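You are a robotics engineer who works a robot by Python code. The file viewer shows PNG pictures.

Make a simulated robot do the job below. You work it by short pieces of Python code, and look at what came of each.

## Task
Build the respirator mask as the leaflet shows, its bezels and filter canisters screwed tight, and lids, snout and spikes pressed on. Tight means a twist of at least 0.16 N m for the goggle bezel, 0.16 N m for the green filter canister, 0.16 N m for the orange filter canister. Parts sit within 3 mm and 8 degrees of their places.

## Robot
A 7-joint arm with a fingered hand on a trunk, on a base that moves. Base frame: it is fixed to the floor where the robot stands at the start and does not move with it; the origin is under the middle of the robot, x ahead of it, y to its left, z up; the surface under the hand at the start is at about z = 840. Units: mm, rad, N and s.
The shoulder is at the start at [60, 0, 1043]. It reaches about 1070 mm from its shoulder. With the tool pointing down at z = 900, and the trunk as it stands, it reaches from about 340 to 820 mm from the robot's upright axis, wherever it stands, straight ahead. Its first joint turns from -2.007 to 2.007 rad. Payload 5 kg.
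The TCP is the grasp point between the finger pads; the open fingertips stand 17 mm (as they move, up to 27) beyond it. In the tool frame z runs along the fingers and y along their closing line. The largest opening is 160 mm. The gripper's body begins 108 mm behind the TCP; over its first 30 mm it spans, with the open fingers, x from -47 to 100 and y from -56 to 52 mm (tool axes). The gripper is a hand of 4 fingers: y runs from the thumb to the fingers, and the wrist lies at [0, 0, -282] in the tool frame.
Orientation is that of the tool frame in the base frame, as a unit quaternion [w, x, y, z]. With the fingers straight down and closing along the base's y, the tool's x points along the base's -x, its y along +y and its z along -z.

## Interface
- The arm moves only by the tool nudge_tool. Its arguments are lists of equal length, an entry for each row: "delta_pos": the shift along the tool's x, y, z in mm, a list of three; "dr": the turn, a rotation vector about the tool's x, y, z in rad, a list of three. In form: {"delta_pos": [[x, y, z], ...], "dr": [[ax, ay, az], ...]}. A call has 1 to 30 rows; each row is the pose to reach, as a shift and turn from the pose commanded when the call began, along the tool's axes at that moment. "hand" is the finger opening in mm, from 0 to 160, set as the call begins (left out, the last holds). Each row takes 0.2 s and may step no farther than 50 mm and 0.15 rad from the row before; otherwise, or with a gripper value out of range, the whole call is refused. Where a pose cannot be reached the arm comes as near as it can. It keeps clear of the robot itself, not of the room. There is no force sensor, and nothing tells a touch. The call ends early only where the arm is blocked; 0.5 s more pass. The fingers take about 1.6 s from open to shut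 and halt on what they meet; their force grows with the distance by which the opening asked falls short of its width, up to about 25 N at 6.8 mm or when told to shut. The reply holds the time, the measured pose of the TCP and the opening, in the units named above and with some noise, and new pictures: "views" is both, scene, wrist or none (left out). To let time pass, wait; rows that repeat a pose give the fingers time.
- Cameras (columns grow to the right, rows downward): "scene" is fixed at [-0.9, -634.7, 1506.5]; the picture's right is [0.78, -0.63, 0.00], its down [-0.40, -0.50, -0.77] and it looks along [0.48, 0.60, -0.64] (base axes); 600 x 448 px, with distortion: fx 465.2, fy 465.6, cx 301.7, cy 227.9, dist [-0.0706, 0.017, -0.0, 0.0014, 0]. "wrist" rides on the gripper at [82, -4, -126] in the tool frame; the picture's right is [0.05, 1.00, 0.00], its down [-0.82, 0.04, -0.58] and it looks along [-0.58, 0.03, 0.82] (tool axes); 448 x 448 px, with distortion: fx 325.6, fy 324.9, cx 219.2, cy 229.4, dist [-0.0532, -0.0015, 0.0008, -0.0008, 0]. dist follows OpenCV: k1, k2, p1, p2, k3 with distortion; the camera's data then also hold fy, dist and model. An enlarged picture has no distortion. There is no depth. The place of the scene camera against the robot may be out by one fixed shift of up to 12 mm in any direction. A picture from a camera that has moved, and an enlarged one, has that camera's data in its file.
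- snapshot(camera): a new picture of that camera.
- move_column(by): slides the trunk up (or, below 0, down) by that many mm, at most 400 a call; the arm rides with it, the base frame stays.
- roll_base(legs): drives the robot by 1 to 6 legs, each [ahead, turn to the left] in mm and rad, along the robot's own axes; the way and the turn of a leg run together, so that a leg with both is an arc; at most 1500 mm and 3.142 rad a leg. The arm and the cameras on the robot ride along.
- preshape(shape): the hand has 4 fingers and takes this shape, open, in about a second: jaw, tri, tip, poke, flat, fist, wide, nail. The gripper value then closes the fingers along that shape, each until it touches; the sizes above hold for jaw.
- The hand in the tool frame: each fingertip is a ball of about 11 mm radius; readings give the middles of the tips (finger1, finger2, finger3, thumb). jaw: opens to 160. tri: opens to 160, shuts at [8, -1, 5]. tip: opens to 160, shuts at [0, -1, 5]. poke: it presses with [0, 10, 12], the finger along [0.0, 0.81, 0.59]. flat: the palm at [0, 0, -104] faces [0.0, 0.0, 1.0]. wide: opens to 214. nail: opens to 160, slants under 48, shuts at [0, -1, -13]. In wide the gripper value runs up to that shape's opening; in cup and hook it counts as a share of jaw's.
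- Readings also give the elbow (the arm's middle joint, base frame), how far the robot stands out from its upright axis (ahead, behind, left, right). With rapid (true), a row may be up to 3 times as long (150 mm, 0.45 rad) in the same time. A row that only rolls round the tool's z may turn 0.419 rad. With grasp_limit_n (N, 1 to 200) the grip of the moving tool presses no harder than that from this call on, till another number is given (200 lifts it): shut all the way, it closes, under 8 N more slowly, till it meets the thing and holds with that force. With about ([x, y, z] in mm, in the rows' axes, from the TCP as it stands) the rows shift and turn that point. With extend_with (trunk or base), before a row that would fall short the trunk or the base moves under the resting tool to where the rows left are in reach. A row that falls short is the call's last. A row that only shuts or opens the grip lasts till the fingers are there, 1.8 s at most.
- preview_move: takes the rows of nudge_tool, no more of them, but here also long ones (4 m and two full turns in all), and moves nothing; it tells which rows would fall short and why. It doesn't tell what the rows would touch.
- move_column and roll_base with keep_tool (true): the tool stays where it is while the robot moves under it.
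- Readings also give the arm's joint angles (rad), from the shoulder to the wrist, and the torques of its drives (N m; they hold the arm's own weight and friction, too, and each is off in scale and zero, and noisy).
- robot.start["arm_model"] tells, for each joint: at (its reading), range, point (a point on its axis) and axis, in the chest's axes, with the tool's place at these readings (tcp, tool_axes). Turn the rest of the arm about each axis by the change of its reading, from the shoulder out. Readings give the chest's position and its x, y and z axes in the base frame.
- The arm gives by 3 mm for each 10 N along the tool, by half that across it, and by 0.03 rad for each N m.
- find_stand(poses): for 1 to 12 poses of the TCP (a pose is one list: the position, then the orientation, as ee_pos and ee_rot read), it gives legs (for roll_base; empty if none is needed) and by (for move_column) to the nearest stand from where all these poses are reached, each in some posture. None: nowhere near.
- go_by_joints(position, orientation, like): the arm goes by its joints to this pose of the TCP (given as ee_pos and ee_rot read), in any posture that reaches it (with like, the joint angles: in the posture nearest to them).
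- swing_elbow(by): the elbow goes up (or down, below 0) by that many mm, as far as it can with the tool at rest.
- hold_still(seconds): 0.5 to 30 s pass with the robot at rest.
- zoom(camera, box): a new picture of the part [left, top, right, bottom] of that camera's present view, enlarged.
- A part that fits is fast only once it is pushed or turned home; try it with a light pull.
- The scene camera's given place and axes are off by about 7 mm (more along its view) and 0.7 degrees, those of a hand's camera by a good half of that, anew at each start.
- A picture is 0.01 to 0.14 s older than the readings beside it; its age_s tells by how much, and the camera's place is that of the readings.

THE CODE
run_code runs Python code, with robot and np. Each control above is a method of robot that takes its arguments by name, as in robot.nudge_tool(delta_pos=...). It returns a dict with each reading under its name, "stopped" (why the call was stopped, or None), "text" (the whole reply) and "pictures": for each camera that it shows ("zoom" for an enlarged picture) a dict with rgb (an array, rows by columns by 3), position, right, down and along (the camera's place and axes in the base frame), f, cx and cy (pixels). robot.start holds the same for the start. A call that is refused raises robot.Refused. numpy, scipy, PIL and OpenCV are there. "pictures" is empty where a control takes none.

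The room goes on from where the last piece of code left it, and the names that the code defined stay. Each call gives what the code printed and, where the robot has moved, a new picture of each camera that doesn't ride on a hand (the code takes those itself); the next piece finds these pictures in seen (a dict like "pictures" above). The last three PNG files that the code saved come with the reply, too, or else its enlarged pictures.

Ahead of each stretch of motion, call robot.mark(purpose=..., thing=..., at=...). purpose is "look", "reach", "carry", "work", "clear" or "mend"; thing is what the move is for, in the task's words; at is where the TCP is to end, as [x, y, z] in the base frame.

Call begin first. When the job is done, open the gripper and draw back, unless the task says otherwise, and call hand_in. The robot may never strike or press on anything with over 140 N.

Request:
begin()

```text
The code runs in /workdir/runs/start0.
t: 0.0
ee_pos: [599.2, -192.8, 1120.7]
ee_rot: [0.0, 0.0, 1.0, 0.0]
grip_width: 160.0
shape: jaw
fingertips: [[30.0, 90.4, 7.5], [0.2, 90.4, 6.7], [-29.8, 90.2, 6.8], [0.4, -92.1, 4.0]]
joint angles: [0.318, 0.37, -0.037, 1.267, -0.557, 1.819, -2.494]
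joint torques: [-0.22, -21.4, -1.61, -12.68, 0.2, 0.2, -0.21]
elbow: [228.5, -55.4, 1387.8]
trunk travel left (down, up): [-652.0, 338.0]
robot x, y, heading: [2.1, -2.5, 0.003]
stands out: [665.0, 302.0, 345.0, 345.0]
chest position: [0.2, -0.4, 1043.0]
chest axes: [[1.0, 0.0, -0.0001], [0.0, 1.0, 0.0], [0.0001, 0.0, 1.0]]
at 0 s; pictures: scene
```

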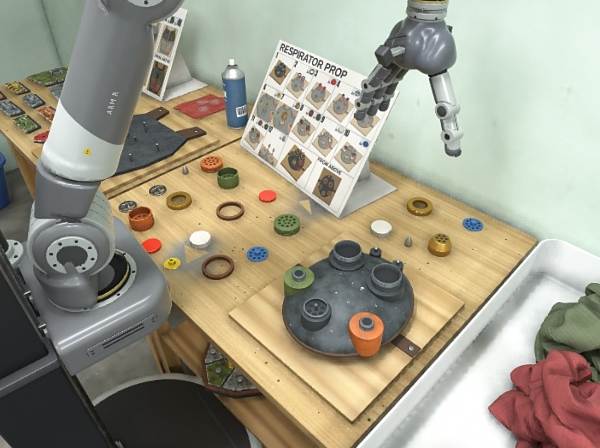

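```python
from PIL import Image
import json
print(robot.start.keys())
print(robot.start['text'])
print(robot.start['arm_model'])
def save(p,name):
    Image.fromarray(p['rgb']).save(name)
r=robot.zoom(camera='scene',box=[235,35,410,220])
print(r['text'])
print({k:v for k,v in r['pictures']['zoom'].items() if k!='rgb'}, r['pictures']['zoom']['rgb'].shape)
save(r['pictures']['zoom'],'leaf.png')
r=robot.snapshot(camera='wrist')
save(r['pictures']['wrist'],'w.png')
print({k:v for k,v in r['pictures']['wrist'].items() if k!='rgb'})
```

```text
dict_keys(['stopped', 'text', 't', 'ee_pos', 'ee_rot', 'grip_width', 'shape', 'fingertips', 'joint angles', 'joint torques', 'elbow', 'trunk travel left (down, up)', 'robot x, y, heading', 'stands out', 'chest position', 'chest axes', 'pictures', 'arm_model'])
t: 0.0
ee_pos: [599.2, -192.8, 1120.7]
ee_rot: [0.0, 0.0, 1.0, 0.0]
grip_width: 160.0
shape: jaw
fingertips: [[30.0, 90.4, 7.5], [0.2, 90.4, 6.7], [-29.8, 90.2, 6.8], [0.4, -92.1, 4.0]]
joint angles: [0.318, 0.37, -0.037, 1.267, -0.557, 1.819, -2.494]
joint torques: [-0.22, -21.4, -1.61, -12.68, 0.2, 0.2, -0.21]
elbow: [228.5, -55.4, 1387.8]
trunk travel left (down, up): [-652.0, 338.0]
robot x, y, heading: [2.1, -2.5, 0.003]
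stands out: [665.0, 302.0, 345.0, 345.0]
chest position: [0.2, -0.4, 1043.0]
chest axes: [[1.0, 0.0, -0.0001], [0.0, 1.0, 0.0], [0.0001, 0.0, 1.0]]
{'at': [0.31695, 0.37071, -0.03665, 1.26693, -0.55763, 1.81776, -2.49338], 'range': [[-1.95477, 1.95477], [-0.31416, 2.70526], [-2.56563, 2.56563], [0.03491, 2.56563], [-2.86234, 2.86234], [-2.86234, 2.86234], [-3.00197, 3.00197]], 'point': [[59.9, 0.0, -99.9], [59.9, 0.0, 0.1], [99.9, -13.1, 108.2], [227.7, -56.5, 346.4], [348.1, -100.2, 377.4], [598.5, -192.2, 359.6], [598.5, -192.2, 289.6]], 'axis': [[0.0001, 0.0, -1.0], [0.3117, 0.9502, 0.0], [0.3442, -0.1129, 0.9321], [0.344, 0.9389, -0.0133], [0.9366, -0.3441, -0.0666], [0.6905, 0.5226, -0.5002], [0.0001, -0.0003, -1.0]], 'slides': [False, False, False, False, False, False, False], 'tcp': [598.5, -192.3, 77.9], 'tool_axes': [[-1.0, 0.0001, -0.0001], [0.0001, 1.0, -0.0003], [0.0001, -0.0003, -1.0]]}
2.38 times; it has an f, cx and cy of its own
{'position': array([-9.0000e-01, -6.3470e+02,  1.5065e+03]), 'right': array([ 0.7801, -0.6256,  0.    ]), 'down': array([-0.3995, -0.4982, -0.7695]), 'along': array([ 0.4814,  0.6003, -0.6387]), 'f': 1106.8, 'cx': 250.0, 'cy': 465.5, 'age_s': 0.031} (447, 600, 3)
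{'position': array([ 517.2, -195.4, 1246. ]), 'right': array([-0.0515,  0.9987,  0.    ]), 'down': array([0.8155, 0.042 , 0.5773]), 'along': array([ 0.5765,  0.0298, -0.8166]), 'f': 325.6, 'cx': 219.2, 'cy': 229.4, 'fy': 324.9, 'dist': array([-0.0532, -0.0015,  0.0008, -0.0008,  0.    ]), 'model': 'radial', 'age_s': 0.024}
at 0 s; pictures: leaf.png, w.png
```

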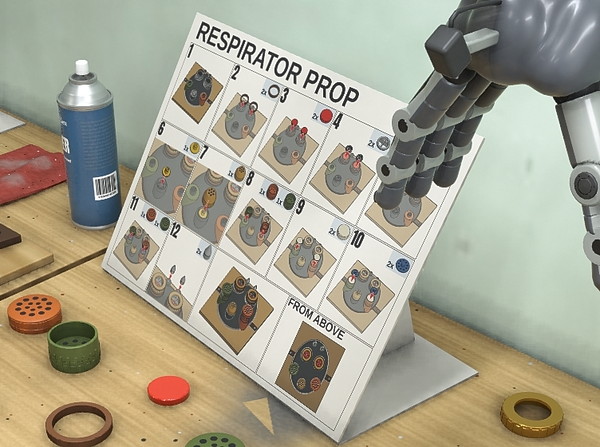

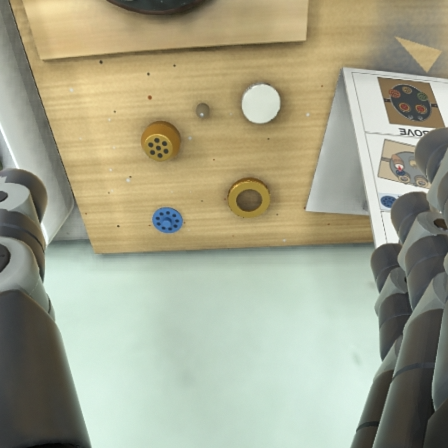

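```python
def z(box,name,cam='scene'):
    r=robot.zoom(camera=cam,box=box)
    p=r['pictures']['zoom']; save(p,name); return p
z([258,45,348,115],'a.png')
z([310,65,400,135],'b.png')
z([245,85,335,155],'c.png')
```

```text
at 0 s; pictures: a.png, b.png, c.png
```

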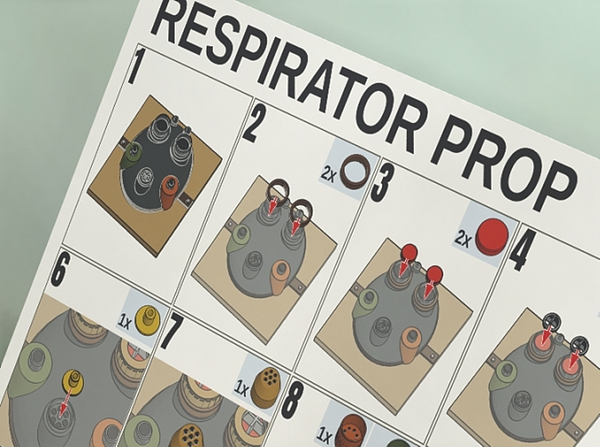

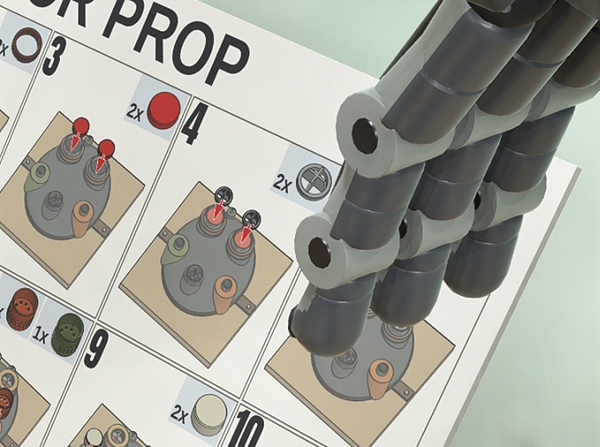

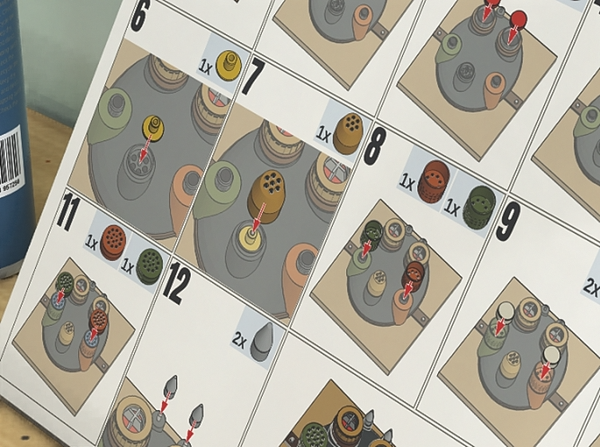

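```python
z([295,105,385,175],'a.png')
z([235,115,325,185],'b.png')
z([275,140,365,210],'c.png')
```

```text
at 0 s; pictures: a.png, b.png, c.png
```

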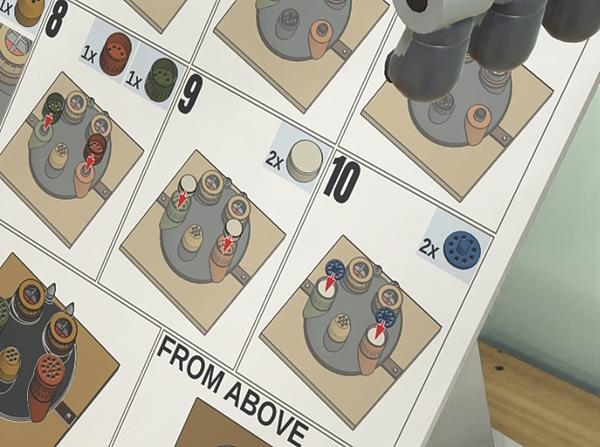

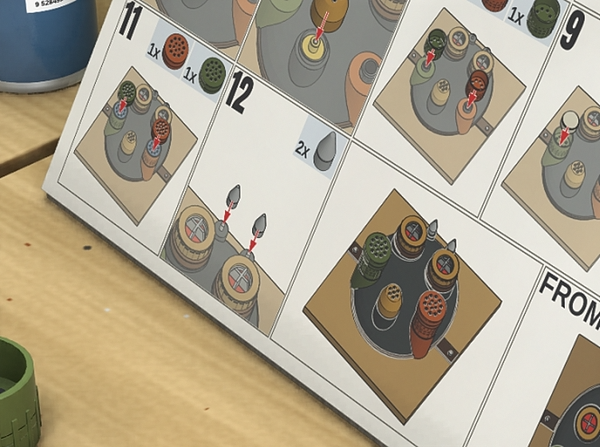

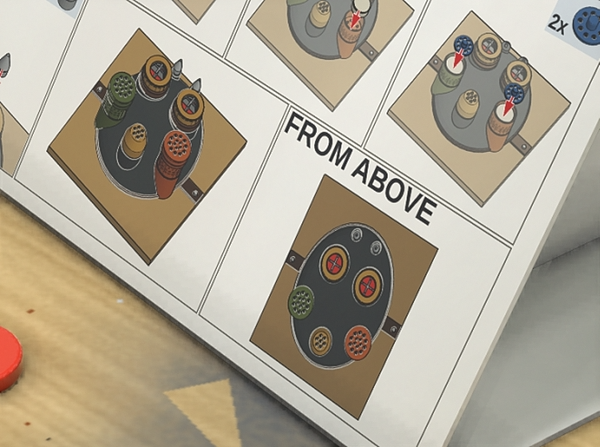

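```python
z([110,140,310,290],'a.png')
z([265,225,435,375],'b.png')
z([360,180,500,285],'c.png')
```

```text
at 0 s; pictures: a.png, b.png, c.png
```

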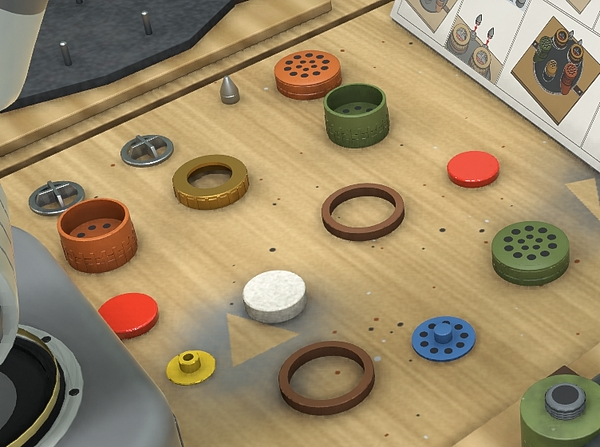

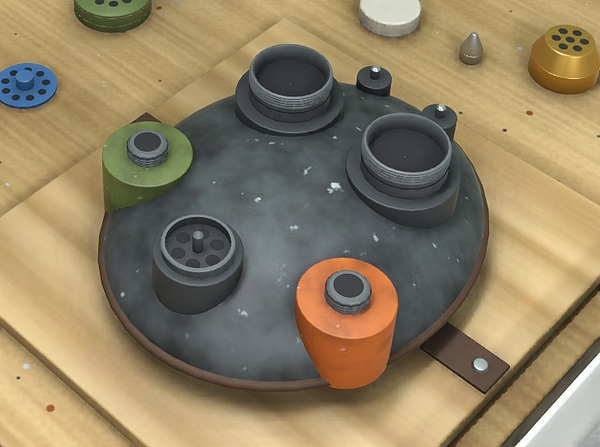

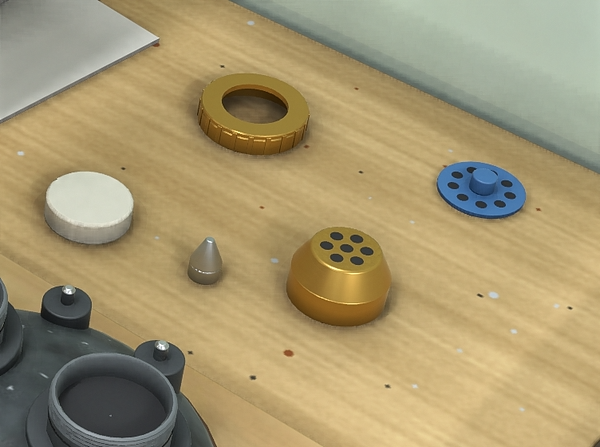

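```python
import cv2, os, pickle
from scipy.spatial.transform import Rotation as Rot
from scipy.optimize import least_squares
np.set_printoptions(precision=2,suppress=True,linewidth=160)
def camR(p): return np.array([p['right'],p['down'],p['along']])
def ray(p,uv):
    uv=np.atleast_2d(np.array(uv,float))
    if 'dist' in p and p['dist'] is not None:
        K=np.array([[p['f'],0,p['cx']],[0,p.get('fy',p['f']),p['cy']],[0,0,1]])
        n=cv2.undistortPoints(uv.reshape(-1,1,2),K,np.array(p['dist'],float)).reshape(-1,2)
    else:
        n=(uv-[p['cx'],p['cy']])/p['f']
    d=np.c_[n,np.ones(len(n))]@camR(p)
    return d/np.linalg.norm(d,axis=1)[:,None]
def onz(p,uv,zz):
    d=ray(p,uv); o=np.array(p['position'])
    t=(zz-o[2])/d[:,2]
    return np.squeeze(o+d*t[:,None])
def proj(p,X):
    X=np.atleast_2d(X); c=(X-np.array(p['position']))@camR(p).T
    n=c[:,:2]/c[:,2:]
    if 'dist' in p and p['dist'] is not None:
        k1,k2,p1,p2,k3=p['dist']; x,y=n.T; r2=x*x+y*y
        s=1+k1*r2+k2*r2**2+k3*r2**3
        n=np.c_[x*s+2*p1*x*y+p2*(r2+2*x*x), y*s+p1*(r2+2*y*y)+2*p2*x*y]
    return np.squeeze(n*[p['f'],p.get('fy',p['f'])]+[p['cx'],p['cy']])
S0=robot.snapshot(camera='scene')['pictures']['scene']
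r=robot.snapshot(camera='wrist'); W0=r['pictures']['wrist']; print(r['text'], r.keys())
pix=dict(ringA=(218,267),ringB=(230,211),lensA=(151,246),lensB=(267,196),retA=(128,206),retB=(157,190),bezA=(179,201),bezB=(419,206),valve=(173,264),snout=(439,245),canO=(141,220),canG=(228,179),padA=(200,240),padB=(381,228),blueA=(257,254),blueB=(472,224),lidO=(211,164),lidG=(287,225),spikeA=(185,171),spikeB=(408,243))
for k,v in pix.items(): print(k,onz(S0,v,845))
for k,v in dict(padB=(261,103),snout=(161,140),bezB=(249,198),blueB=(168,220),spikeB=(203,110)).items(): print('w',k,onz(W0,v,845))
Z={}
Z['a']=z([105,175,205,250],'a.png')
Z['b']=z([135,215,235,290],'b.png')
Z['c']=z([175,145,275,220],'c.png')
```

```text
taken dict_keys(['stopped', 'text', 'taken', 'pictures'])
ringA [287.64  -3.52 845.  ]
ringB [405.73 139.85 845.  ]
lensA [207.56 141.89 845.  ]
lensB [507.75 134.34 845.  ]
retA [225.13 310.46 845.  ]
retB [308.77 327.83 845.  ]
bezA [330.49 251.   845.  ]
bezB [ 765.25 -123.48  845.  ]
valve [219.56  61.78 845.  ]
snout [ 691.25 -241.68  845.  ]
canO [227.62 239.96 845.  ]
canG [472.99 257.62 845.  ]
padA [300.03  92.96 845.  ]
padB [ 635.34 -123.81  845.  ]
blueA [371.55 -21.08 845.  ]
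blueB [ 807.49 -243.68  845.  ]
lidO [475.56 348.42 845.  ]
lidG [478.32  15.6  845.  ]
spikeA [404.61 361.72 845.  ]
spikeB [ 644.08 -195.44  845.  ]
w padB [ 612.97 -140.48  845.  ]
w snout [ 665.02 -261.65  845.  ]
w bezB [ 743.72 -141.5   845.  ]
w blueB [ 787.14 -257.29  845.  ]
w spikeB [ 624.94 -209.31  845.  ]
at 0 s; pictures: a.png, b.png, c.png
```

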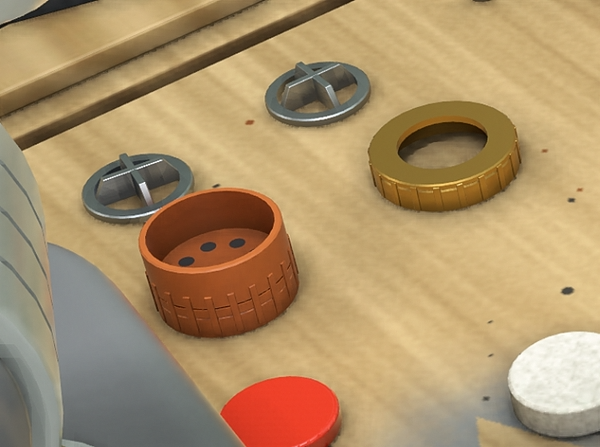

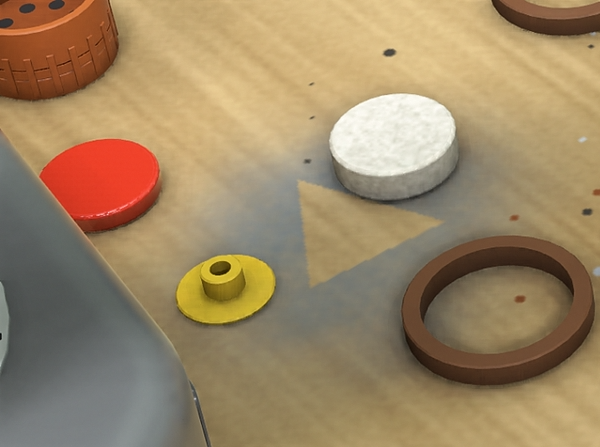

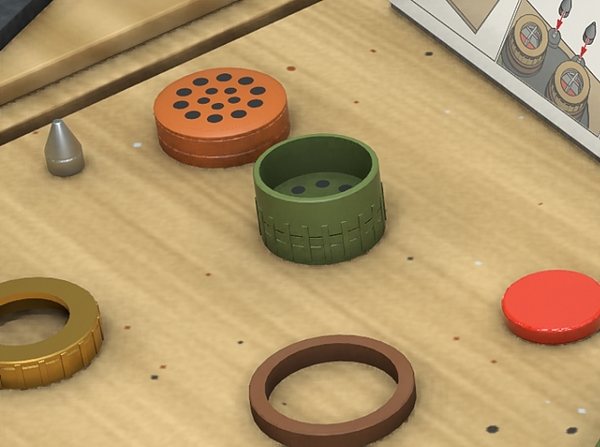

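```python
Z['m1']=z([315,232,415,307],'a.png')
Z['m2']=z([272,258,372,333],'b.png')
Z['m3']=z([300,290,400,365],'c.png')
```

```text
at 0 s; pictures: a.png, b.png, c.png
```

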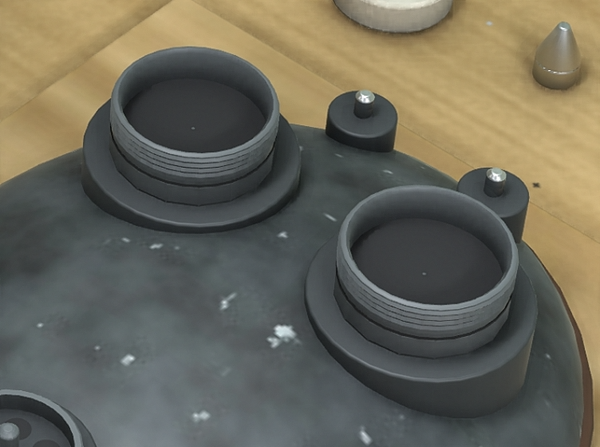

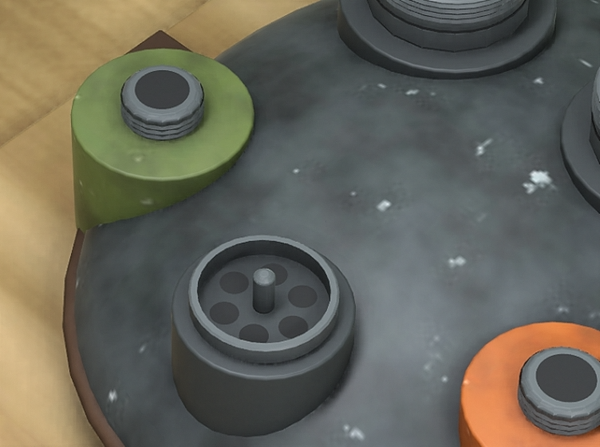

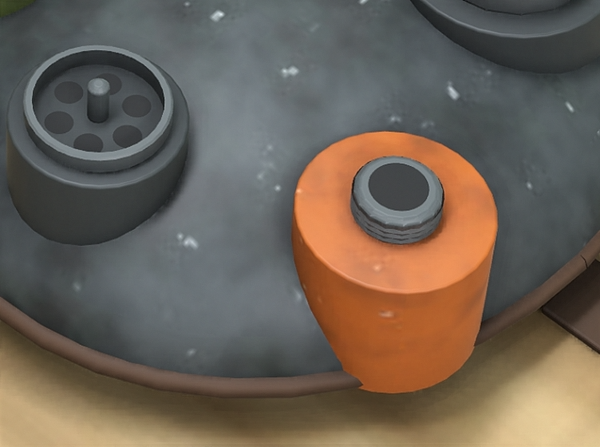

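```python
Z['d']=z([362,190,462,265],'a.png')
Z['e']=z([225,195,325,270],'b.png')
Z['w1']=z([130,70,300,240],'c.png','wrist')
print({k:v for k,v in Z['w1'].items() if k!='rgb'},Z['w1']['rgb'].shape)
```

```text
{'position': array([ 517.2, -195.4, 1246. ]), 'right': array([-0.05,  1.  ,  0.  ]), 'down': array([0.82, 0.04, 0.58]), 'along': array([ 0.58,  0.03, -0.82]), 'f': 841.3, 'cx': 234.6, 'cy': 420.5, 'age_s': 0.024} (448, 448, 3)
at 0 s; pictures: a.png, b.png, c.png
```

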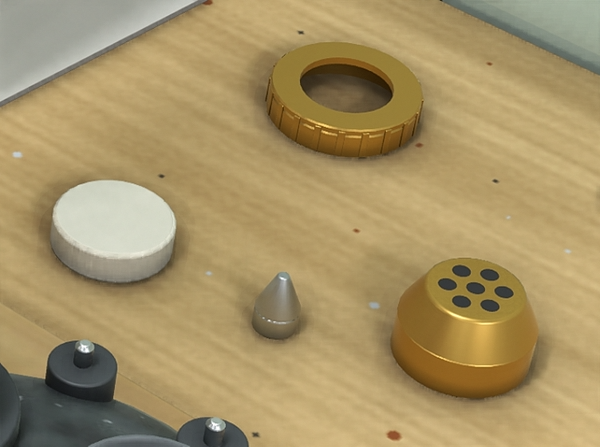

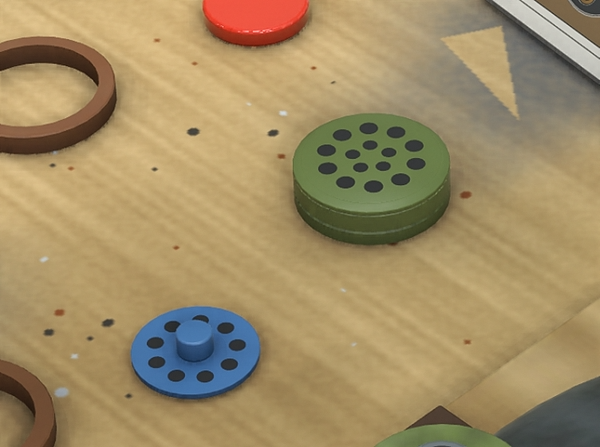

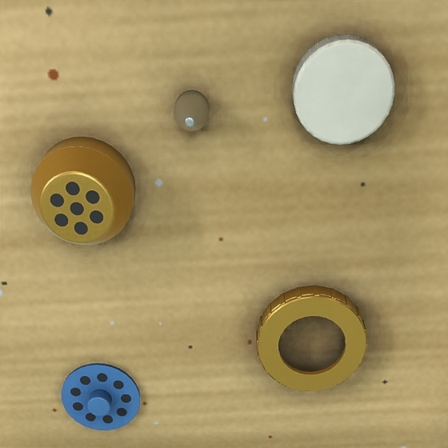

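```python
from scipy.ndimage import map_coordinates, gaussian_filter
def circ(c,r,ang,nrm=None):
    c=np.array(c,float)
    if nrm is None: e1=np.array([1.,0,0]); e2=np.array([0,1.,0])
    else:
        n=np.array(nrm,float); n/=np.linalg.norm(n); e1=np.cross([0,1,0],n); e1/=np.linalg.norm(e1); e2=np.cross(n,e1)
    return c+r*(np.cos(ang)[:,None]*e1+np.sin(ang)[:,None]*e2)
def edges(p,c,r,w=4,arc=(0,360),n=90,sig=0.8,nrm=None,thr=3):
    img=gaussian_filter(p['rgb'].astype(float),(sig,sig,0))
    ang=np.radians(np.linspace(arc[0],arc[1],n,endpoint=False))
    uv=proj(p,circ(c,r,ang,nrm)); uv2=proj(p,circ(c,r,ang+1e-3,nrm))
    t=uv2-uv; t/=np.linalg.norm(t,axis=1)[:,None]; nn=np.c_[t[:,1],-t[:,0]]
    s=np.arange(-w-1,w+1.01,0.25); out=[]
    H,W=img.shape[:2]
    for a,b in zip(uv,nn):
        q=a+s[:,None]*b
        if q.min()<1 or q[:,0].max()>W-2 or q[:,1].max()>H-2: continue
        v=np.stack([map_coordinates(img[...,k],[q[:,1],q[:,0]],order=1) for k in range(3)],1)
        g=np.linalg.norm(v[4:]-v[:-4],axis=1); ss=s[2:-2]
        i=np.argmax(g*(1-0.3*(ss/w)**2))
        if i<2 or i>len(g)-3 or g[i]<thr: continue
        j=slice(max(i-3,0),i+4); ww=np.maximum(g[j]-0.7*g[i],0)
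        out.append(a+(ww@ss[j]/ww.sum())*b)
    return np.array(out)
def fitc(p,c,r,ws=(6,3,2),arc=(0,360),fixr=False,n=90):
    c=np.array(c,float)
    for w in ws:
        e=edges(p,c,r,w,arc,n); P=onz(p,e,c[2])
        f=lambda x:np.linalg.norm(P[:,:2]-x[:2],axis=1)-(r if fixr else x[2])
        s=least_squares(f,[c[0],c[1],r],loss='cauchy',f_scale=0.15)
        c[:2]=s.x[:2]
        if not fixr: r=s.x[2]
    res=f(s.x); 
    return c,r,e[np.abs(res)<0.5],np.median(np.abs(res))
def from_px(p,pts,zz):
    P=onz(p,pts,zz)[:,:2]
    A=np.c_[2*P,np.ones(len(P))]; s=np.linalg.lstsq(A,(P**2).sum(1),rcond=None)[0]
    return np.array([s[0],s[1],zz]),np.sqrt(s[2]+s[0]**2+s[1]**2)
def show(p,name,circles=(),pts=(),scale=2,crop=None):
    im=cv2.resize(p['rgb'],None,fx=scale,fy=scale,interpolation=cv2.INTER_CUBIC).copy()
    cols=[(0,255,0),(255,0,255),(0,255,255),(255,255,0),(255,80,80),(80,160,255)]
    for i,cc in enumerate(circles):
        uv=(proj(p,circ(cc[0],cc[1],np.linspace(0,2*np.pi,61),cc[2] if len(cc)>2 else None))+0.5)*scale-0.5
        for q in uv:
            if np.all(np.abs(q)<1e4): cv2.circle(im,(int(round(q[0]*16)),int(round(q[1]*16))),12,cols[i%6],-1,cv2.LINE_AA,4)
    for X in pts:
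        q=(proj(p,X)+0.5)*scale-0.5
        cv2.drawMarker(im,(int(round(q[0])),int(round(q[1]))),(255,255,255),cv2.MARKER_CROSS,9,1)
    if crop: im=im[int(crop[1]*scale):int(crop[3]*scale),int(crop[0]*scale):int(crop[2]*scale)]
    if name: Image.fromarray(im).save(name)
    return im
def height(p,c,r,uv_bottom):
    # z of the lower rim, from the lowest pixel of a cylinder's foot
    best=least_squares(lambda zz:[np.linalg.norm(onz(p,uv_bottom,zz[0])[:2]-c[:2])-r],[c[2]-8])
    return c[2]-best.x[0]
def meas(name,p,pts,zz,bot=None):
    c,r=from_px(p,pts,zz); c,r,e,m=fitc(p,c,r,ws=(3,2,2))
    h=height(p,c,r,bot) if bot else None
    print(name,c,'D=%.1f'%(2*r),'n',len(e),'res %.2f'%m,'h',h)
    return c,r
M={}
M['ringA_o']=meas('ringA_o',Z['b'],[(403,310),(497,367),(594,292),(500,237)],847,(497,384))
M['ringA_i']=meas('ringA_i',Z['b'],[(421,308),(497,353),(575,295),(500,249)],847)
M['padA']=meas('padA',Z['b'],[(330,143),(394,177),(457,128),(394,94)],851,(394,200))
M['lensA']=meas('lensA',Z['b'],[(60,160),(100,218),(160,172),(110,139)],846,(100,232))
M['valve']=meas('valve',Z['b'],[(177,295),(226,322),(275,282),(240,255)],841.5)
M['valve_t']=meas('valve_t',Z['b'],[(201,270),(222,282),(242,266),(222,255)],851,(223,300))
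M['retA']=meas('retA',Z['a'],[(265,98),(318,122),(370,88),(318,62)],843,(318,127))
M['bezA']=meas('bezA',Z['a'],[(370,150),(443,185),(517,132),(443,101)],853,(445,211))
M['bezA_i']=meas('bezA_i',Z['a'],[(398,147),(443,169),(488,137),(443,117)],853)
M['canO']=meas('canO',Z['a'],[(139,238),(210,273),(282,220),(210,188)],873,(225,337))
M['canO_i']=meas('canO_i',Z['a'],[(146,238),(210,267),(275,220),(210,193)],873)
M['lidO']=meas('lidO',Z['c'],[(154,106),(221,139),(288,98),(221,68)],856,(225,167))
M['canG']=meas('canG',Z['c'],[(253,171),(316,203),(379,165),(316,134)],873,(321,265))
M['lidG']=meas('lidG',Z['e'],[(293,165),(371,213),(450,165),(371,113)],856,(371,244))
M['blueA']=meas('blueA',Z['e'],[(131,353),(196,395),(260,348),(196,307)],842,(196,399))
M['blueA_t']=meas('blueA_t',Z['e'],[(176,333),(195,346),(213,331),(195,319)],850,(196,361))
M['gogL']=meas('gogL',Z['m1'],[(111,100),(195,157),(279,105),(195,47)],915)
M['gogL_i']=meas('gogL_i',Z['m1'],[(118,100),(195,152),(272,105),(195,52)],915)
M['gogR']=meas('gogR',Z['m1'],[(337,240),(427,311),(518,255),(427,185)],915)
M['grn']=meas('grn',Z['m2'],[(71,112),(162,180),(254,112),(162,48)],900)
M['org']=meas('org',Z['m3'],[(294,210),(396,294),(497,215),(396,132)],900)
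M['sno']=meas('sno',Z['m2'],[(189,293),(264,350),(340,293),(264,236)],905)
M['sno_i']=meas('sno_i',Z['m2'],[(197,293),(264,343),(331,293),(264,241)],905)
```

```text
ringA_o [288.27  -1.65 847.  ] D=65.2 n 90 res 0.04 h 7.730706011706616
ringA_i [288.54  -1.08 847.  ] D=52.5 n 90 res 0.04 h None
padA [301.33  93.45 851.  ] D=45.6 n 90 res 0.11 h 11.993206007139861
lensA [210.31 143.06 846.  ] D=39.4 n 43 res 0.24 h 8.63166982408211
valve [219.98  67.81 841.5 ] D=34.0 n 86 res 0.08 h None
valve_t [219.86  67.52 851.  ] D=14.3 n 69 res 0.07 h 8.05614121746919
retA [310.92 330.52 843.  ] D=43.7 n 83 res 0.10 h 3.5862222143139206
bezA [329.86 249.96 853.  ] D=59.1 n 78 res 0.14 h 12.735853022595165
bezA_i [330.12 250.75 853.  ] D=36.5 n 87 res 0.06 h None
canO [225.17 227.27 873.  ] D=52.8 n 80 res 0.08 h 31.633911095934195
canO_i [225.41 228.03 873.  ] D=47.3 n 90 res 0.05 h None
lidO [473.72 340.97 856.  ] D=59.0 n 88 res 0.13 h 15.787274334343351
canG [466.19 244.61 873.  ] D=52.9 n 75 res 0.11 h 31.68542926312682
lidG [476.32  13.32 856.  ] D=58.9 n 87 res 0.06 h 15.520968918718836
blueA [374.36 -17.79 842.  ] D=45.6 n 90 res 0.05 h 2.488311040117992
blueA_t [374.46 -17.58 850.  ] D=12.9 n 90 res 0.06 h 7.934598185244909
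gogL [ 473.68 -181.38  915.  ] D=52.4 n 85 res 0.05 h None
gogL_i [ 473.41 -181.61  915.  ] D=48.2 n 68 res 0.10 h None
gogR [ 483.93 -272.74  915.  ] D=52.4 n 86 res 0.06 h None
grn [ 365.01 -169.86  900.  ] D=55.9 n 88 res 0.06 h None
org [ 382.57 -325.37  900.  ] D=55.9 n 90 res 0.04 h None
sno [ 340.5  -247.07  905.  ] D=42.6 n 90 res 0.05 h None
sno_i [ 340.89 -246.62  905.  ] D=37.9 n 90 res 0.03 h None
at 0 s; pictures: none, as the robot has not moved
```

```python
def Rq(q): return Rot.from_quat([q[1],q[2],q[3],q[0]])
def qR(R): q=R.as_quat(); return [float(q[3]),float(q[0]),float(q[1]),float(q[2])]
RD=Rq([0,0,1,0])
def Ryaw(a): return Rot.from_euler('z',a,degrees=True)*RD
off=np.array([-20,-16,0])
P0={k:onz(S0,v,848)+off for k,v in pix.items()}
for k in P0:
    p=P0[k].copy(); p[2]=857
    r=robot.find_stand(poses=[list(map(float,p))+qR(Ryaw(0))])
    print(k,p,r['text'])
ks=['valve','lensA','ringA','canO','retA','padA','blueB','bezB','lidO','spikeA']
r=robot.find_stand(poses=[[float(P0[k][0]),float(P0[k][1]),857.]+qR(Ryaw(0)) for k in ks]+[[322,-262,920]+qR(Ryaw(0))])
print(r['text'])
```

```text
ringA [266.33 -22.38 857.  ] legs: [[-75.0, 0.0]]
by: 0.0
ringB [383.88 120.34 857.  ] legs: []
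by: 0.0
lensA [186.61 122.37 857.  ] legs: [[0.0, 0.785], [-106.1, 0.0], [0.0, -0.785]]
by: 0.0
lensB [485.44 114.85 857.  ] legs: []
by: 0.0
retA [204.11 290.17 857.  ] legs: []
by: 0.0
retB [287.37 307.46 857.  ] legs: []
by: 0.0
bezA [308.99 230.99 857.  ] legs: []
by: 0.0
bezB [ 741.78 -141.8   857.  ] legs: [[0.0, -0.785], [106.1, 0.0], [0.0, 0.785]]
by: 100.0
valve [198.56  42.62 857.  ] legs: [[-150.0, 0.0]]
by: 0.0
snout [ 668.12 -259.47  857.  ] legs: [[0.0, -0.785], [106.1, 0.0], [0.0, 0.785]]
by: 100.0
canO [206.58 219.99 857.  ] legs: []
by: -100.0
canG [450.84 237.57 857.  ] legs: []
by: 0.0
padA [278.66  73.66 857.  ] legs: []
by: -100.0
padB [ 612.45 -142.13  857.  ] legs: []
by: 0.0
blueA [349.86 -39.86 857.  ] legs: []
by: 0.0
blueB [ 783.82 -261.45  857.  ] legs: [[0.0, -0.464], [167.7, 0.0], [0.0, 0.464]]
by: 100.0
lidO [453.4  327.97 857.  ] legs: []
by: 0.0
lidG [456.15  -3.35 857.  ] legs: []
by: 0.0
spikeA [382.77 341.2  857.  ] legs: []
by: 0.0
spikeB [ 621.15 -213.43  857.  ] legs: []
by: 0.0
legs: None
by: None
at 0 s; pictures: scene
```

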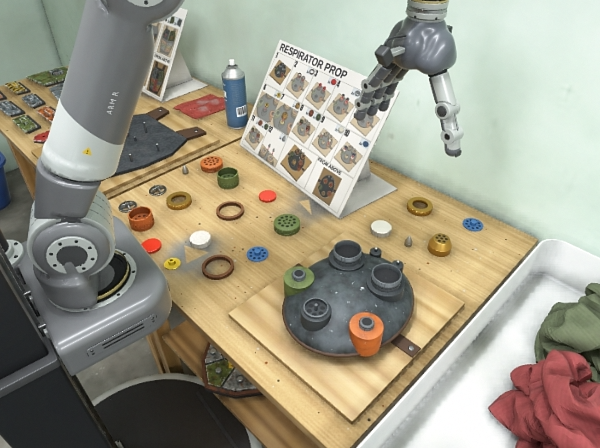

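```python
AM=robot.start['arm_model']
qa=np.array(AM['at']); AP=np.array(AM['point']); AX=np.array(AM['axis']); AX/=np.linalg.norm(AX,axis=1)[:,None]; RNG=np.array(AM['range'])
T0=np.array(AM['tcp']); TA=np.array(AM['tool_axes']).T
def fk(q,full=False):
    R=np.eye(3); t=np.zeros(3); pts=[];axs=[]
    for i in range(7):
        pts.append(R@AP[i]+t); axs.append(R@AX[i])
        Ri=Rot.from_rotvec(AX[i]*(q[i]-qa[i])).as_matrix()
        t=R@(AP[i]-Ri@AP[i])+t; R=R@Ri
    if full: return R@T0+t,R@TA,np.array(pts),np.array(axs)
    return R@T0+t,R@TA
def ik(p,R,q0,chest=(0,0,1043),w=0.01):
    p=np.array(p,float)-chest
    def f(q):
        a,b=fk(q); return np.r_[(a-p),200*Rot.from_matrix(b@R.as_matrix().T).as_rotvec(),w*100*(q-q0)*np.array([.1,.1,1,.1,.1,.1,.01])]
    s=least_squares(f,np.clip(q0,RNG[:,0]+1e-3,RNG[:,1]-1e-3),bounds=(RNG[:,0],RNG[:,1]))
    return s.x,np.linalg.norm(f(s.x)[:6])
CUR=dict(p=np.array(robot.start['ee_pos']),R=Rq(robot.start['ee_rot']))
def rel(p,R,cur=None):
    cur=cur or CUR
    return [float(v) for v in cur['R'].inv().apply(np.array(p,float)-cur['p'])],[float(v) for v in (cur['R'].inv()*R).as_rotvec()]
def prev(ws):
    rows=[rel(p,R) for p,R in ws]
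    return robot.preview_move(delta_pos=[a for a,b in rows],dr=[b for a,b in rows])
for k in ['snout','bezB','blueB','ringA','padA','canO','lensA','valve']:
    for yaw in (0,-40):
        p=P0[k].copy(); p[2]=857
        q,e=ik(p,Ryaw(yaw),qa)
        print(k,yaw,q,'%.1f'%e)
        print('   ',prev([(p+[0,0,120],Ryaw(yaw)),(p,Ryaw(yaw))])['text'].replace('\n',' | '))
```

```text
snout 0 [ 0.38  0.77 -0.04  1.3  -0.32  1.26 -2.34] 0.0
    every row is in reach | fingertips at the last pose, as now bent (base frame): [[638.0, -169.0, 850.0], [668.0, -169.0, 850.0], [698.0, -169.0, 850.0], [668.0, -351.0, 853.0]]
snout -40 [ 0.38  0.77 -0.04  1.3  -0.32  1.26 -1.64] 0.0
    every row is in reach | fingertips at the last pose, as now bent (base frame): [[702.0, -171.0, 850.0], [725.0, -190.0, 850.0], [748.0, -209.0, 850.0], [608.0, -330.0, 853.0]]
bezB 0 [ 0.19  0.87 -0.03  1.12 -0.36  1.36 -2.18] 0.0
    every row is in reach | fingertips at the last pose, as now bent (base frame): [[711.0, -51.0, 850.0], [741.0, -51.0, 850.0], [771.0, -51.0, 850.0], [741.0, -233.0, 853.0]]
bezB -40 [ 0.19  0.87 -0.03  1.12 -0.36  1.36 -1.48] 0.0
    every row is in reach | fingertips at the last pose, as now bent (base frame): [[776.0, -53.0, 850.0], [799.0, -72.0, 850.0], [822.0, -92.0, 850.0], [682.0, -212.0, 853.0]]
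blueB 0 [ 0.34  1.2  -0.04  0.49 -0.5   1.74 -2.46] 0.0
    would fall short: row 1, 2 (row 1: the arm is stretched; short by 26.0 mm and 0.0 rad; another posture of the arm reaches the last pose; with extend_with the robot looks for a place from which the rows are in reach) | fingertips at the last pose, as now bent (base frame): [[753.0, -171.0, 850.0], [783.0, -171.0, 850.0], [813.0, -171.0, 850.0], [783.0, -353.0, 853.0]]
blueB -40 [ 0.34  1.2  -0.04  0.49 -0.5   1.74 -1.76] 0.0
    would fall short: row 1, 2 (row 1: the arm is stretched; short by 25.0 mm and 0.07 rad; another posture of the arm reaches the last pose; with extend_with the robot looks for a place from which the rows are in reach) | fingertips at the last pose, as now bent (base frame): [[818.0, -173.0, 850.0], [841.0, -192.0, 850.0], [864.0, -211.0, 850.0], [724.0, -332.0, 853.0]]
ringA 0 [-1.26 -0.31 -1.27  2.57 -0.64  1.02 -1.55] 42.8
    would fall short: row 2 (row 2: joint 4 at its end (1 is at the shoulder); short by 121.0 mm and 0.0 rad; the last pose is in reach with the trunk moved by -150.0 mm; with extend_with the robot looks for a place from which the rows are in reach) | fingertips at the last pose, as now bent (base frame): [[236.0, 68.0, 850.0], [266.0, 68.0, 850.0], [296.0, 68.0, 850.0], [266.0, -114.0, 853.0]]
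ringA -40 [-1.26 -0.31 -1.27  2.57 -0.64  1.02 -0.85] 42.8
    would fall short: row 2 (row 2: joint 4 at its end (1 is at the shoulder); short by 121.0 mm and 0.0 rad; the last pose is in reach with the trunk moved by -150.0 mm; with extend_with the robot looks for a place from which the rows are in reach) | fingertips at the last pose, as now bent (base frame): [[301.0, 66.0, 850.0], [324.0, 47.0, 850.0], [347.0, 28.0, 850.0], [207.0, -92.0, 853.0]]
padA 0 [-1.71 -0.31 -1.29  2.57 -0.65  0.96 -1.08] 29.2
    would fall short: row 2 (row 2: joint 4 at its end (1 is at the shoulder); short by 94.0 mm and 0.0 rad; the last pose is in reach with the trunk moved by -100.0 mm; with extend_with the robot looks for a place from which the rows are in reach) | fingertips at the last pose, as now bent (base frame): [[248.0, 164.0, 850.0], [278.0, 164.0, 850.0], [308.0, 164.0, 850.0], [278.0, -18.0, 853.0]]
padA -40 [-1.71 -0.31 -1.29  2.57 -0.65  0.96 -0.38] 29.1
    would fall short: row 2 (row 2: joint 4 at its end (1 is at the shoulder); short by 94.0 mm and 0.0 rad; the last pose is in reach with the trunk moved by -100.0 mm; with extend_with the robot looks for a place from which the rows are in reach) | fingertips at the last pose, as now bent (base frame): [[313.0, 162.0, 850.0], [336.0, 143.0, 850.0], [359.0, 124.0, 850.0], [219.0, 4.0, 853.0]]
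canO 0 [-1.27 -0.07 -0.28  2.57 -0.23  0.79 -0.76] 9.8
    would fall short: row 2 (row 2: joint 4 at its end (1 is at the shoulder); short by 37.0 mm and 0.0 rad; the last pose is in reach with the trunk moved by -50.0 mm; with extend_with the robot looks for a place from which the rows are in reach) | fingertips at the last pose, as now bent (base frame): [[176.0, 310.0, 850.0], [206.0, 310.0, 850.0], [236.0, 310.0, 850.0], [206.0, 128.0, 853.0]]
canO -40 [-1.27 -0.07 -0.28  2.57 -0.23  0.79 -0.07] 9.8
    would fall short: row 2 (row 2: the arm would meet the robot's body; short by 102.0 mm and 0.0 rad; the last pose is in reach with the trunk moved by -150.0 mm; with extend_with the robot looks for a place from which the rows are in reach) | fingertips at the last pose, as now bent (base frame): [[241.0, 309.0, 850.0], [264.0, 289.0, 850.0], [287.0, 270.0, 850.0], [147.0, 150.0, 853.0]]
lensA 0 [ 0.6  -0.31  1.27  2.57  0.03  1.1  -1.48] 61.8
    would fall short: row 1, 2 (row 1: joint 4 at its end (1 is at the shoulder); short by 49.0 mm and 0.0 rad; the last pose is in reach with the trunk moved by -150.0 mm; with extend_with the robot looks for a place from which the rows are in reach) | fingertips at the last pose, as now bent (base frame): [[156.0, 213.0, 850.0], [186.0, 213.0, 850.0], [216.0, 213.0, 850.0], [186.0, 31.0, 853.0]]
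lensA -40 [ 0.6  -0.31  1.27  2.57  0.03  1.1  -0.78] 61.8
    would fall short: row 1, 2 (row 1: joint 4 at its end (1 is at the shoulder); short by 49.0 mm and 0.07 rad; no clear posture reaches the last pose from here; it does with the base -100.0 mm ahead and 0.0 to the left and the trunk moved by -150.0; with extend_with the robot looks for a place from which the rows are in reach) | fingertips at the last pose, as now bent (base frame): [[221.0, 211.0, 850.0], [244.0, 192.0, 850.0], [267.0, 173.0, 850.0], [127.0, 52.0, 853.0]]
valve 0 [-1.67 -0.31 -1.27  2.57 -0.62  1.18 -1.23] 80.9
    would fall short: row 1, 2 (row 1: joint 4 at its end (1 is at the shoulder); short by 62.0 mm and 0.0 rad; no clear posture reaches the last pose from here; it does with the base -100.0 mm ahead and 0.0 to the left and the trunk moved by -150.0; with extend_with the robot looks for a place from which the rows are in reach) | fingertips at the last pose, as now bent (base frame): [[168.0, 133.0, 850.0], [198.0, 133.0, 850.0], [228.0, 133.0, 850.0], [198.0, -49.0, 853.0]]
valve -40 [-1.67 -0.31 -1.27  2.57 -0.62  1.18 -0.53] 80.9
    would fall short: row 1, 2 (row 1: joint 4 at its end (1 is at the shoulder); short by 62.0 mm and 0.087 rad; no clear posture reaches the last pose from here; it does with the base -100.0 mm ahead and 0.0 to the left and the trunk moved by -150.0; with extend_with the robot looks for a place from which the rows are in reach) | fingertips at the last pose, as now bent (base frame): [[233.0, 131.0, 850.0], [256.0, 112.0, 850.0], [279.0, 93.0, 850.0], [139.0, -27.0, 853.0]]
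at 0 s; pictures: scene
```

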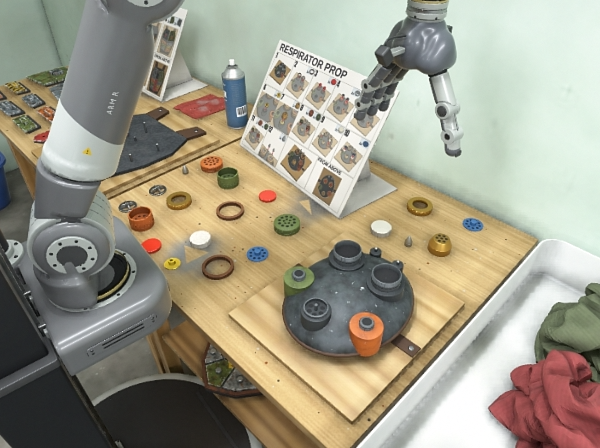

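```python
print(robot.start['ee_rot'],robot.start['ee_pos'])
LOG=[]; LAST=dict(robot.start); PICS=[]
def upd(r,quiet=False):
    global LAST
    LAST=r; LOG.append({k:v for k,v in r.items() if k not in('pictures','text')}|{'cmd':CUR['p'].copy()})
    if not quiet:
        e=(Rq(r['ee_rot'])*CUR['R'].inv()).as_rotvec()
        print('t',r['t'],'stop',r['stopped'],'pos',r['ee_pos'],'err',np.array(r['ee_pos'])-CUR['p'],'rot(mrad)',e*1000,'grip',r['grip_width'])
        print('   tips',r['fingertips'],'\n   q',r['joint angles'],'tau',r['joint torques'])
    return r
def wz(box=None,cam='wrist',tag=''):
    p=robot.snapshot(camera=cam)['pictures'][cam] if box is None else robot.zoom(camera=cam,box=[int(v) for v in box])['pictures']['zoom']
    p=dict(p); p['cam']=cam; p['ee']=np.array(LAST['ee_pos']); p['eR']=Rq(LAST['ee_rot']); p['stop']=len(LOG); p['tag']=tag; p['cmd']=CUR['p'].copy(); p['cR']=CUR['R']
    return p
def zat(X,cam='wrist',half=None,size=80):
    full=wz(None,cam) ; uv=proj(full,X); d=np.linalg.norm(np.array(X)-full['position'])
    H,W=full['rgb'].shape[:2]
    hh=half or max(38,size/2*full['f']/d); hw=hh*W/H
    hh=min(hh,H/2-1); hw=min(hw,W/2-1)
    u=np.clip(uv[0],hw,W-hw); v=np.clip(uv[1],hh,H-hh)
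    return wz([u-hw,v-hh,u+hw,v+hh],cam)
V={}  # views at each stop
V[0]=dict(full=wz())
for k,b in dict(padB=(261,103),snout=(161,140),bezB=(249,198),blueB=(168,220),spikeB=(203,110)).items():
    V[0][k]=wz([b[0]-38,b[1]-38,b[0]+38,b[1]+38])
def roll(legs,**kw):
    c0=np.array(LAST['chest position']); a0=np.array(LAST['chest axes'])[0]; h0=np.arctan2(a0[1],a0[0])
    r=robot.roll_base(legs=legs,**kw)
    c1=np.array(r['chest position']); a1=np.array(r['chest axes'])[0]; h1=np.arctan2(a1[1],a1[0])
    if not kw.get('keep_tool'):
        D=Rot.from_euler('z',h1-h0); CUR['p']=D.apply(CUR['p']-c0)+c1; CUR['R']=D*CUR['R']
    print('base',r['robot x, y, heading'],r['chest position'],r['chest axes'])
    return upd(r)
robot.mark(purpose='reach',thing='first gasket ring',at=[268,-18,866])
r=roll([[-150,0]])
V[1]=dict(full=wz()); show(V[1]['full'],'a.png')
```

```text
[0.0, 0.0, 1.0, 0.0] [599.2, -192.8, 1120.7]
base [-145.7, 3.6, 0.002] [-147.6, 1.2, 1043.8] [[1.0, 0.0014, 0.0003], [-0.0014, 1.0, 0.0], [-0.0003, 0.0, 1.0]]
t 1.6 stop None pos [451.4, -190.3, 1121.1] err [-0.27  0.06 -0.4 ] rot(mrad) [0.  0.  0.6] grip 160.0
   tips [[30.0, 90.4, 7.5], [0.2, 90.4, 6.7], [-29.8, 90.2, 6.8], [0.4, -92.1, 4.0]] 
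   q [0.318, 0.37, -0.037, 1.267, -0.557, 1.817, -2.494] tau [-0.5, -21.12, -0.95, -11.59, 0.23, 0.21, -0.25]
at 2 s; pictures: scene, a.png
```

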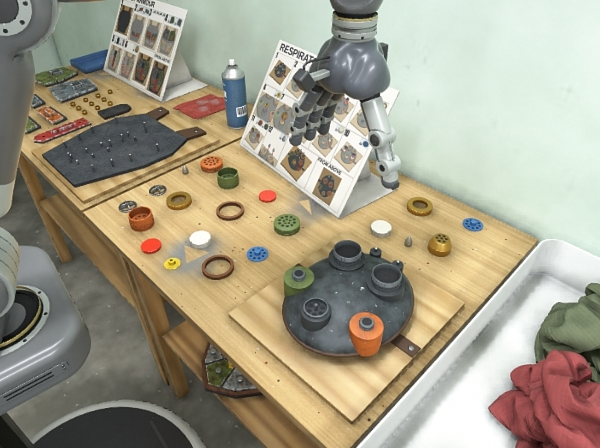

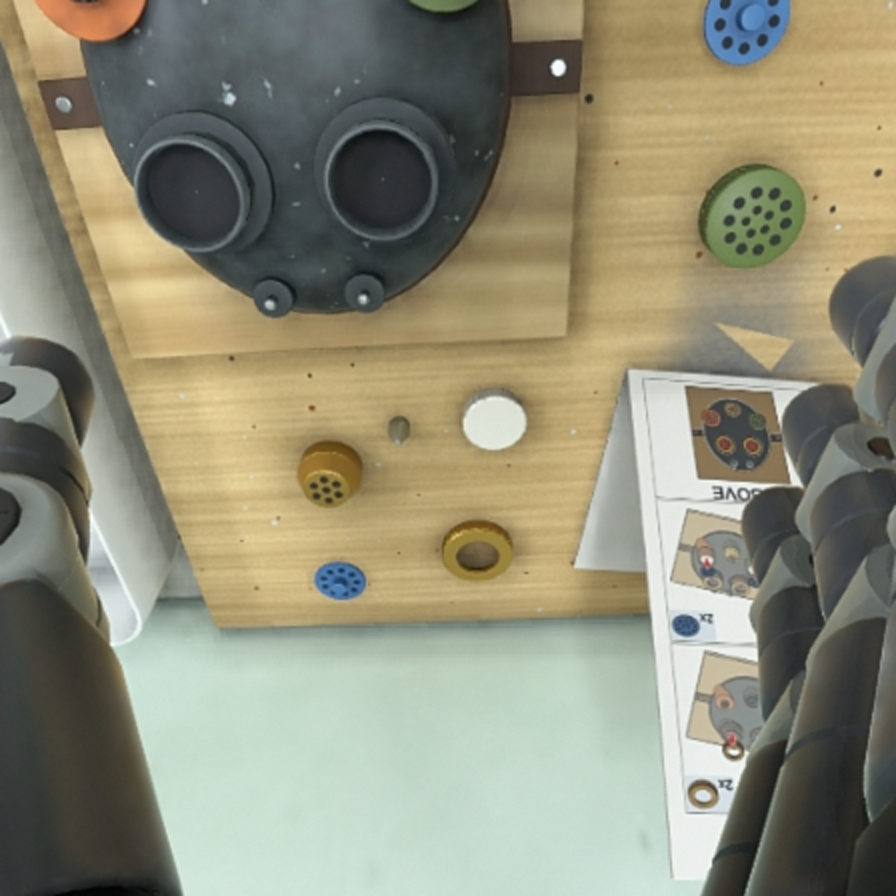

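```python
for k,b in dict(gogR=(100,95),gogL=(191,90),pinR=(136,150),pinL=(182,147),padB=(247,210),snout=(165,237),bezB=(239,275),blueB=(170,290),lidG=(376,108),blueA=(373,38)).items():
    V[1][k]=wz([b[0]-38,b[1]-38,b[0]+38,b[1]+38])
def tile(ims,name,cols=3):
    h=max(i.shape[0] for i in ims); w=max(i.shape[1] for i in ims); rows=(len(ims)+cols-1)//cols
    out=np.zeros((rows*h,cols*w,3),np.uint8)
    for i,m in enumerate(ims): out[i//cols*h:i//cols*h+m.shape[0],i%cols*w:i%cols*w+m.shape[1]]=m
    Image.fromarray(out).save(name)
tile([V[1][k]['rgb'] for k in ['gogR','gogL','pinL','padB','bezB','lidG']],'a.png')
z([330,75,420,145],'b.png')
Z['f']=z([115,190,215,265],'c.png')
```

```text
at 2 s; pictures: a.png, b.png, c.png
```

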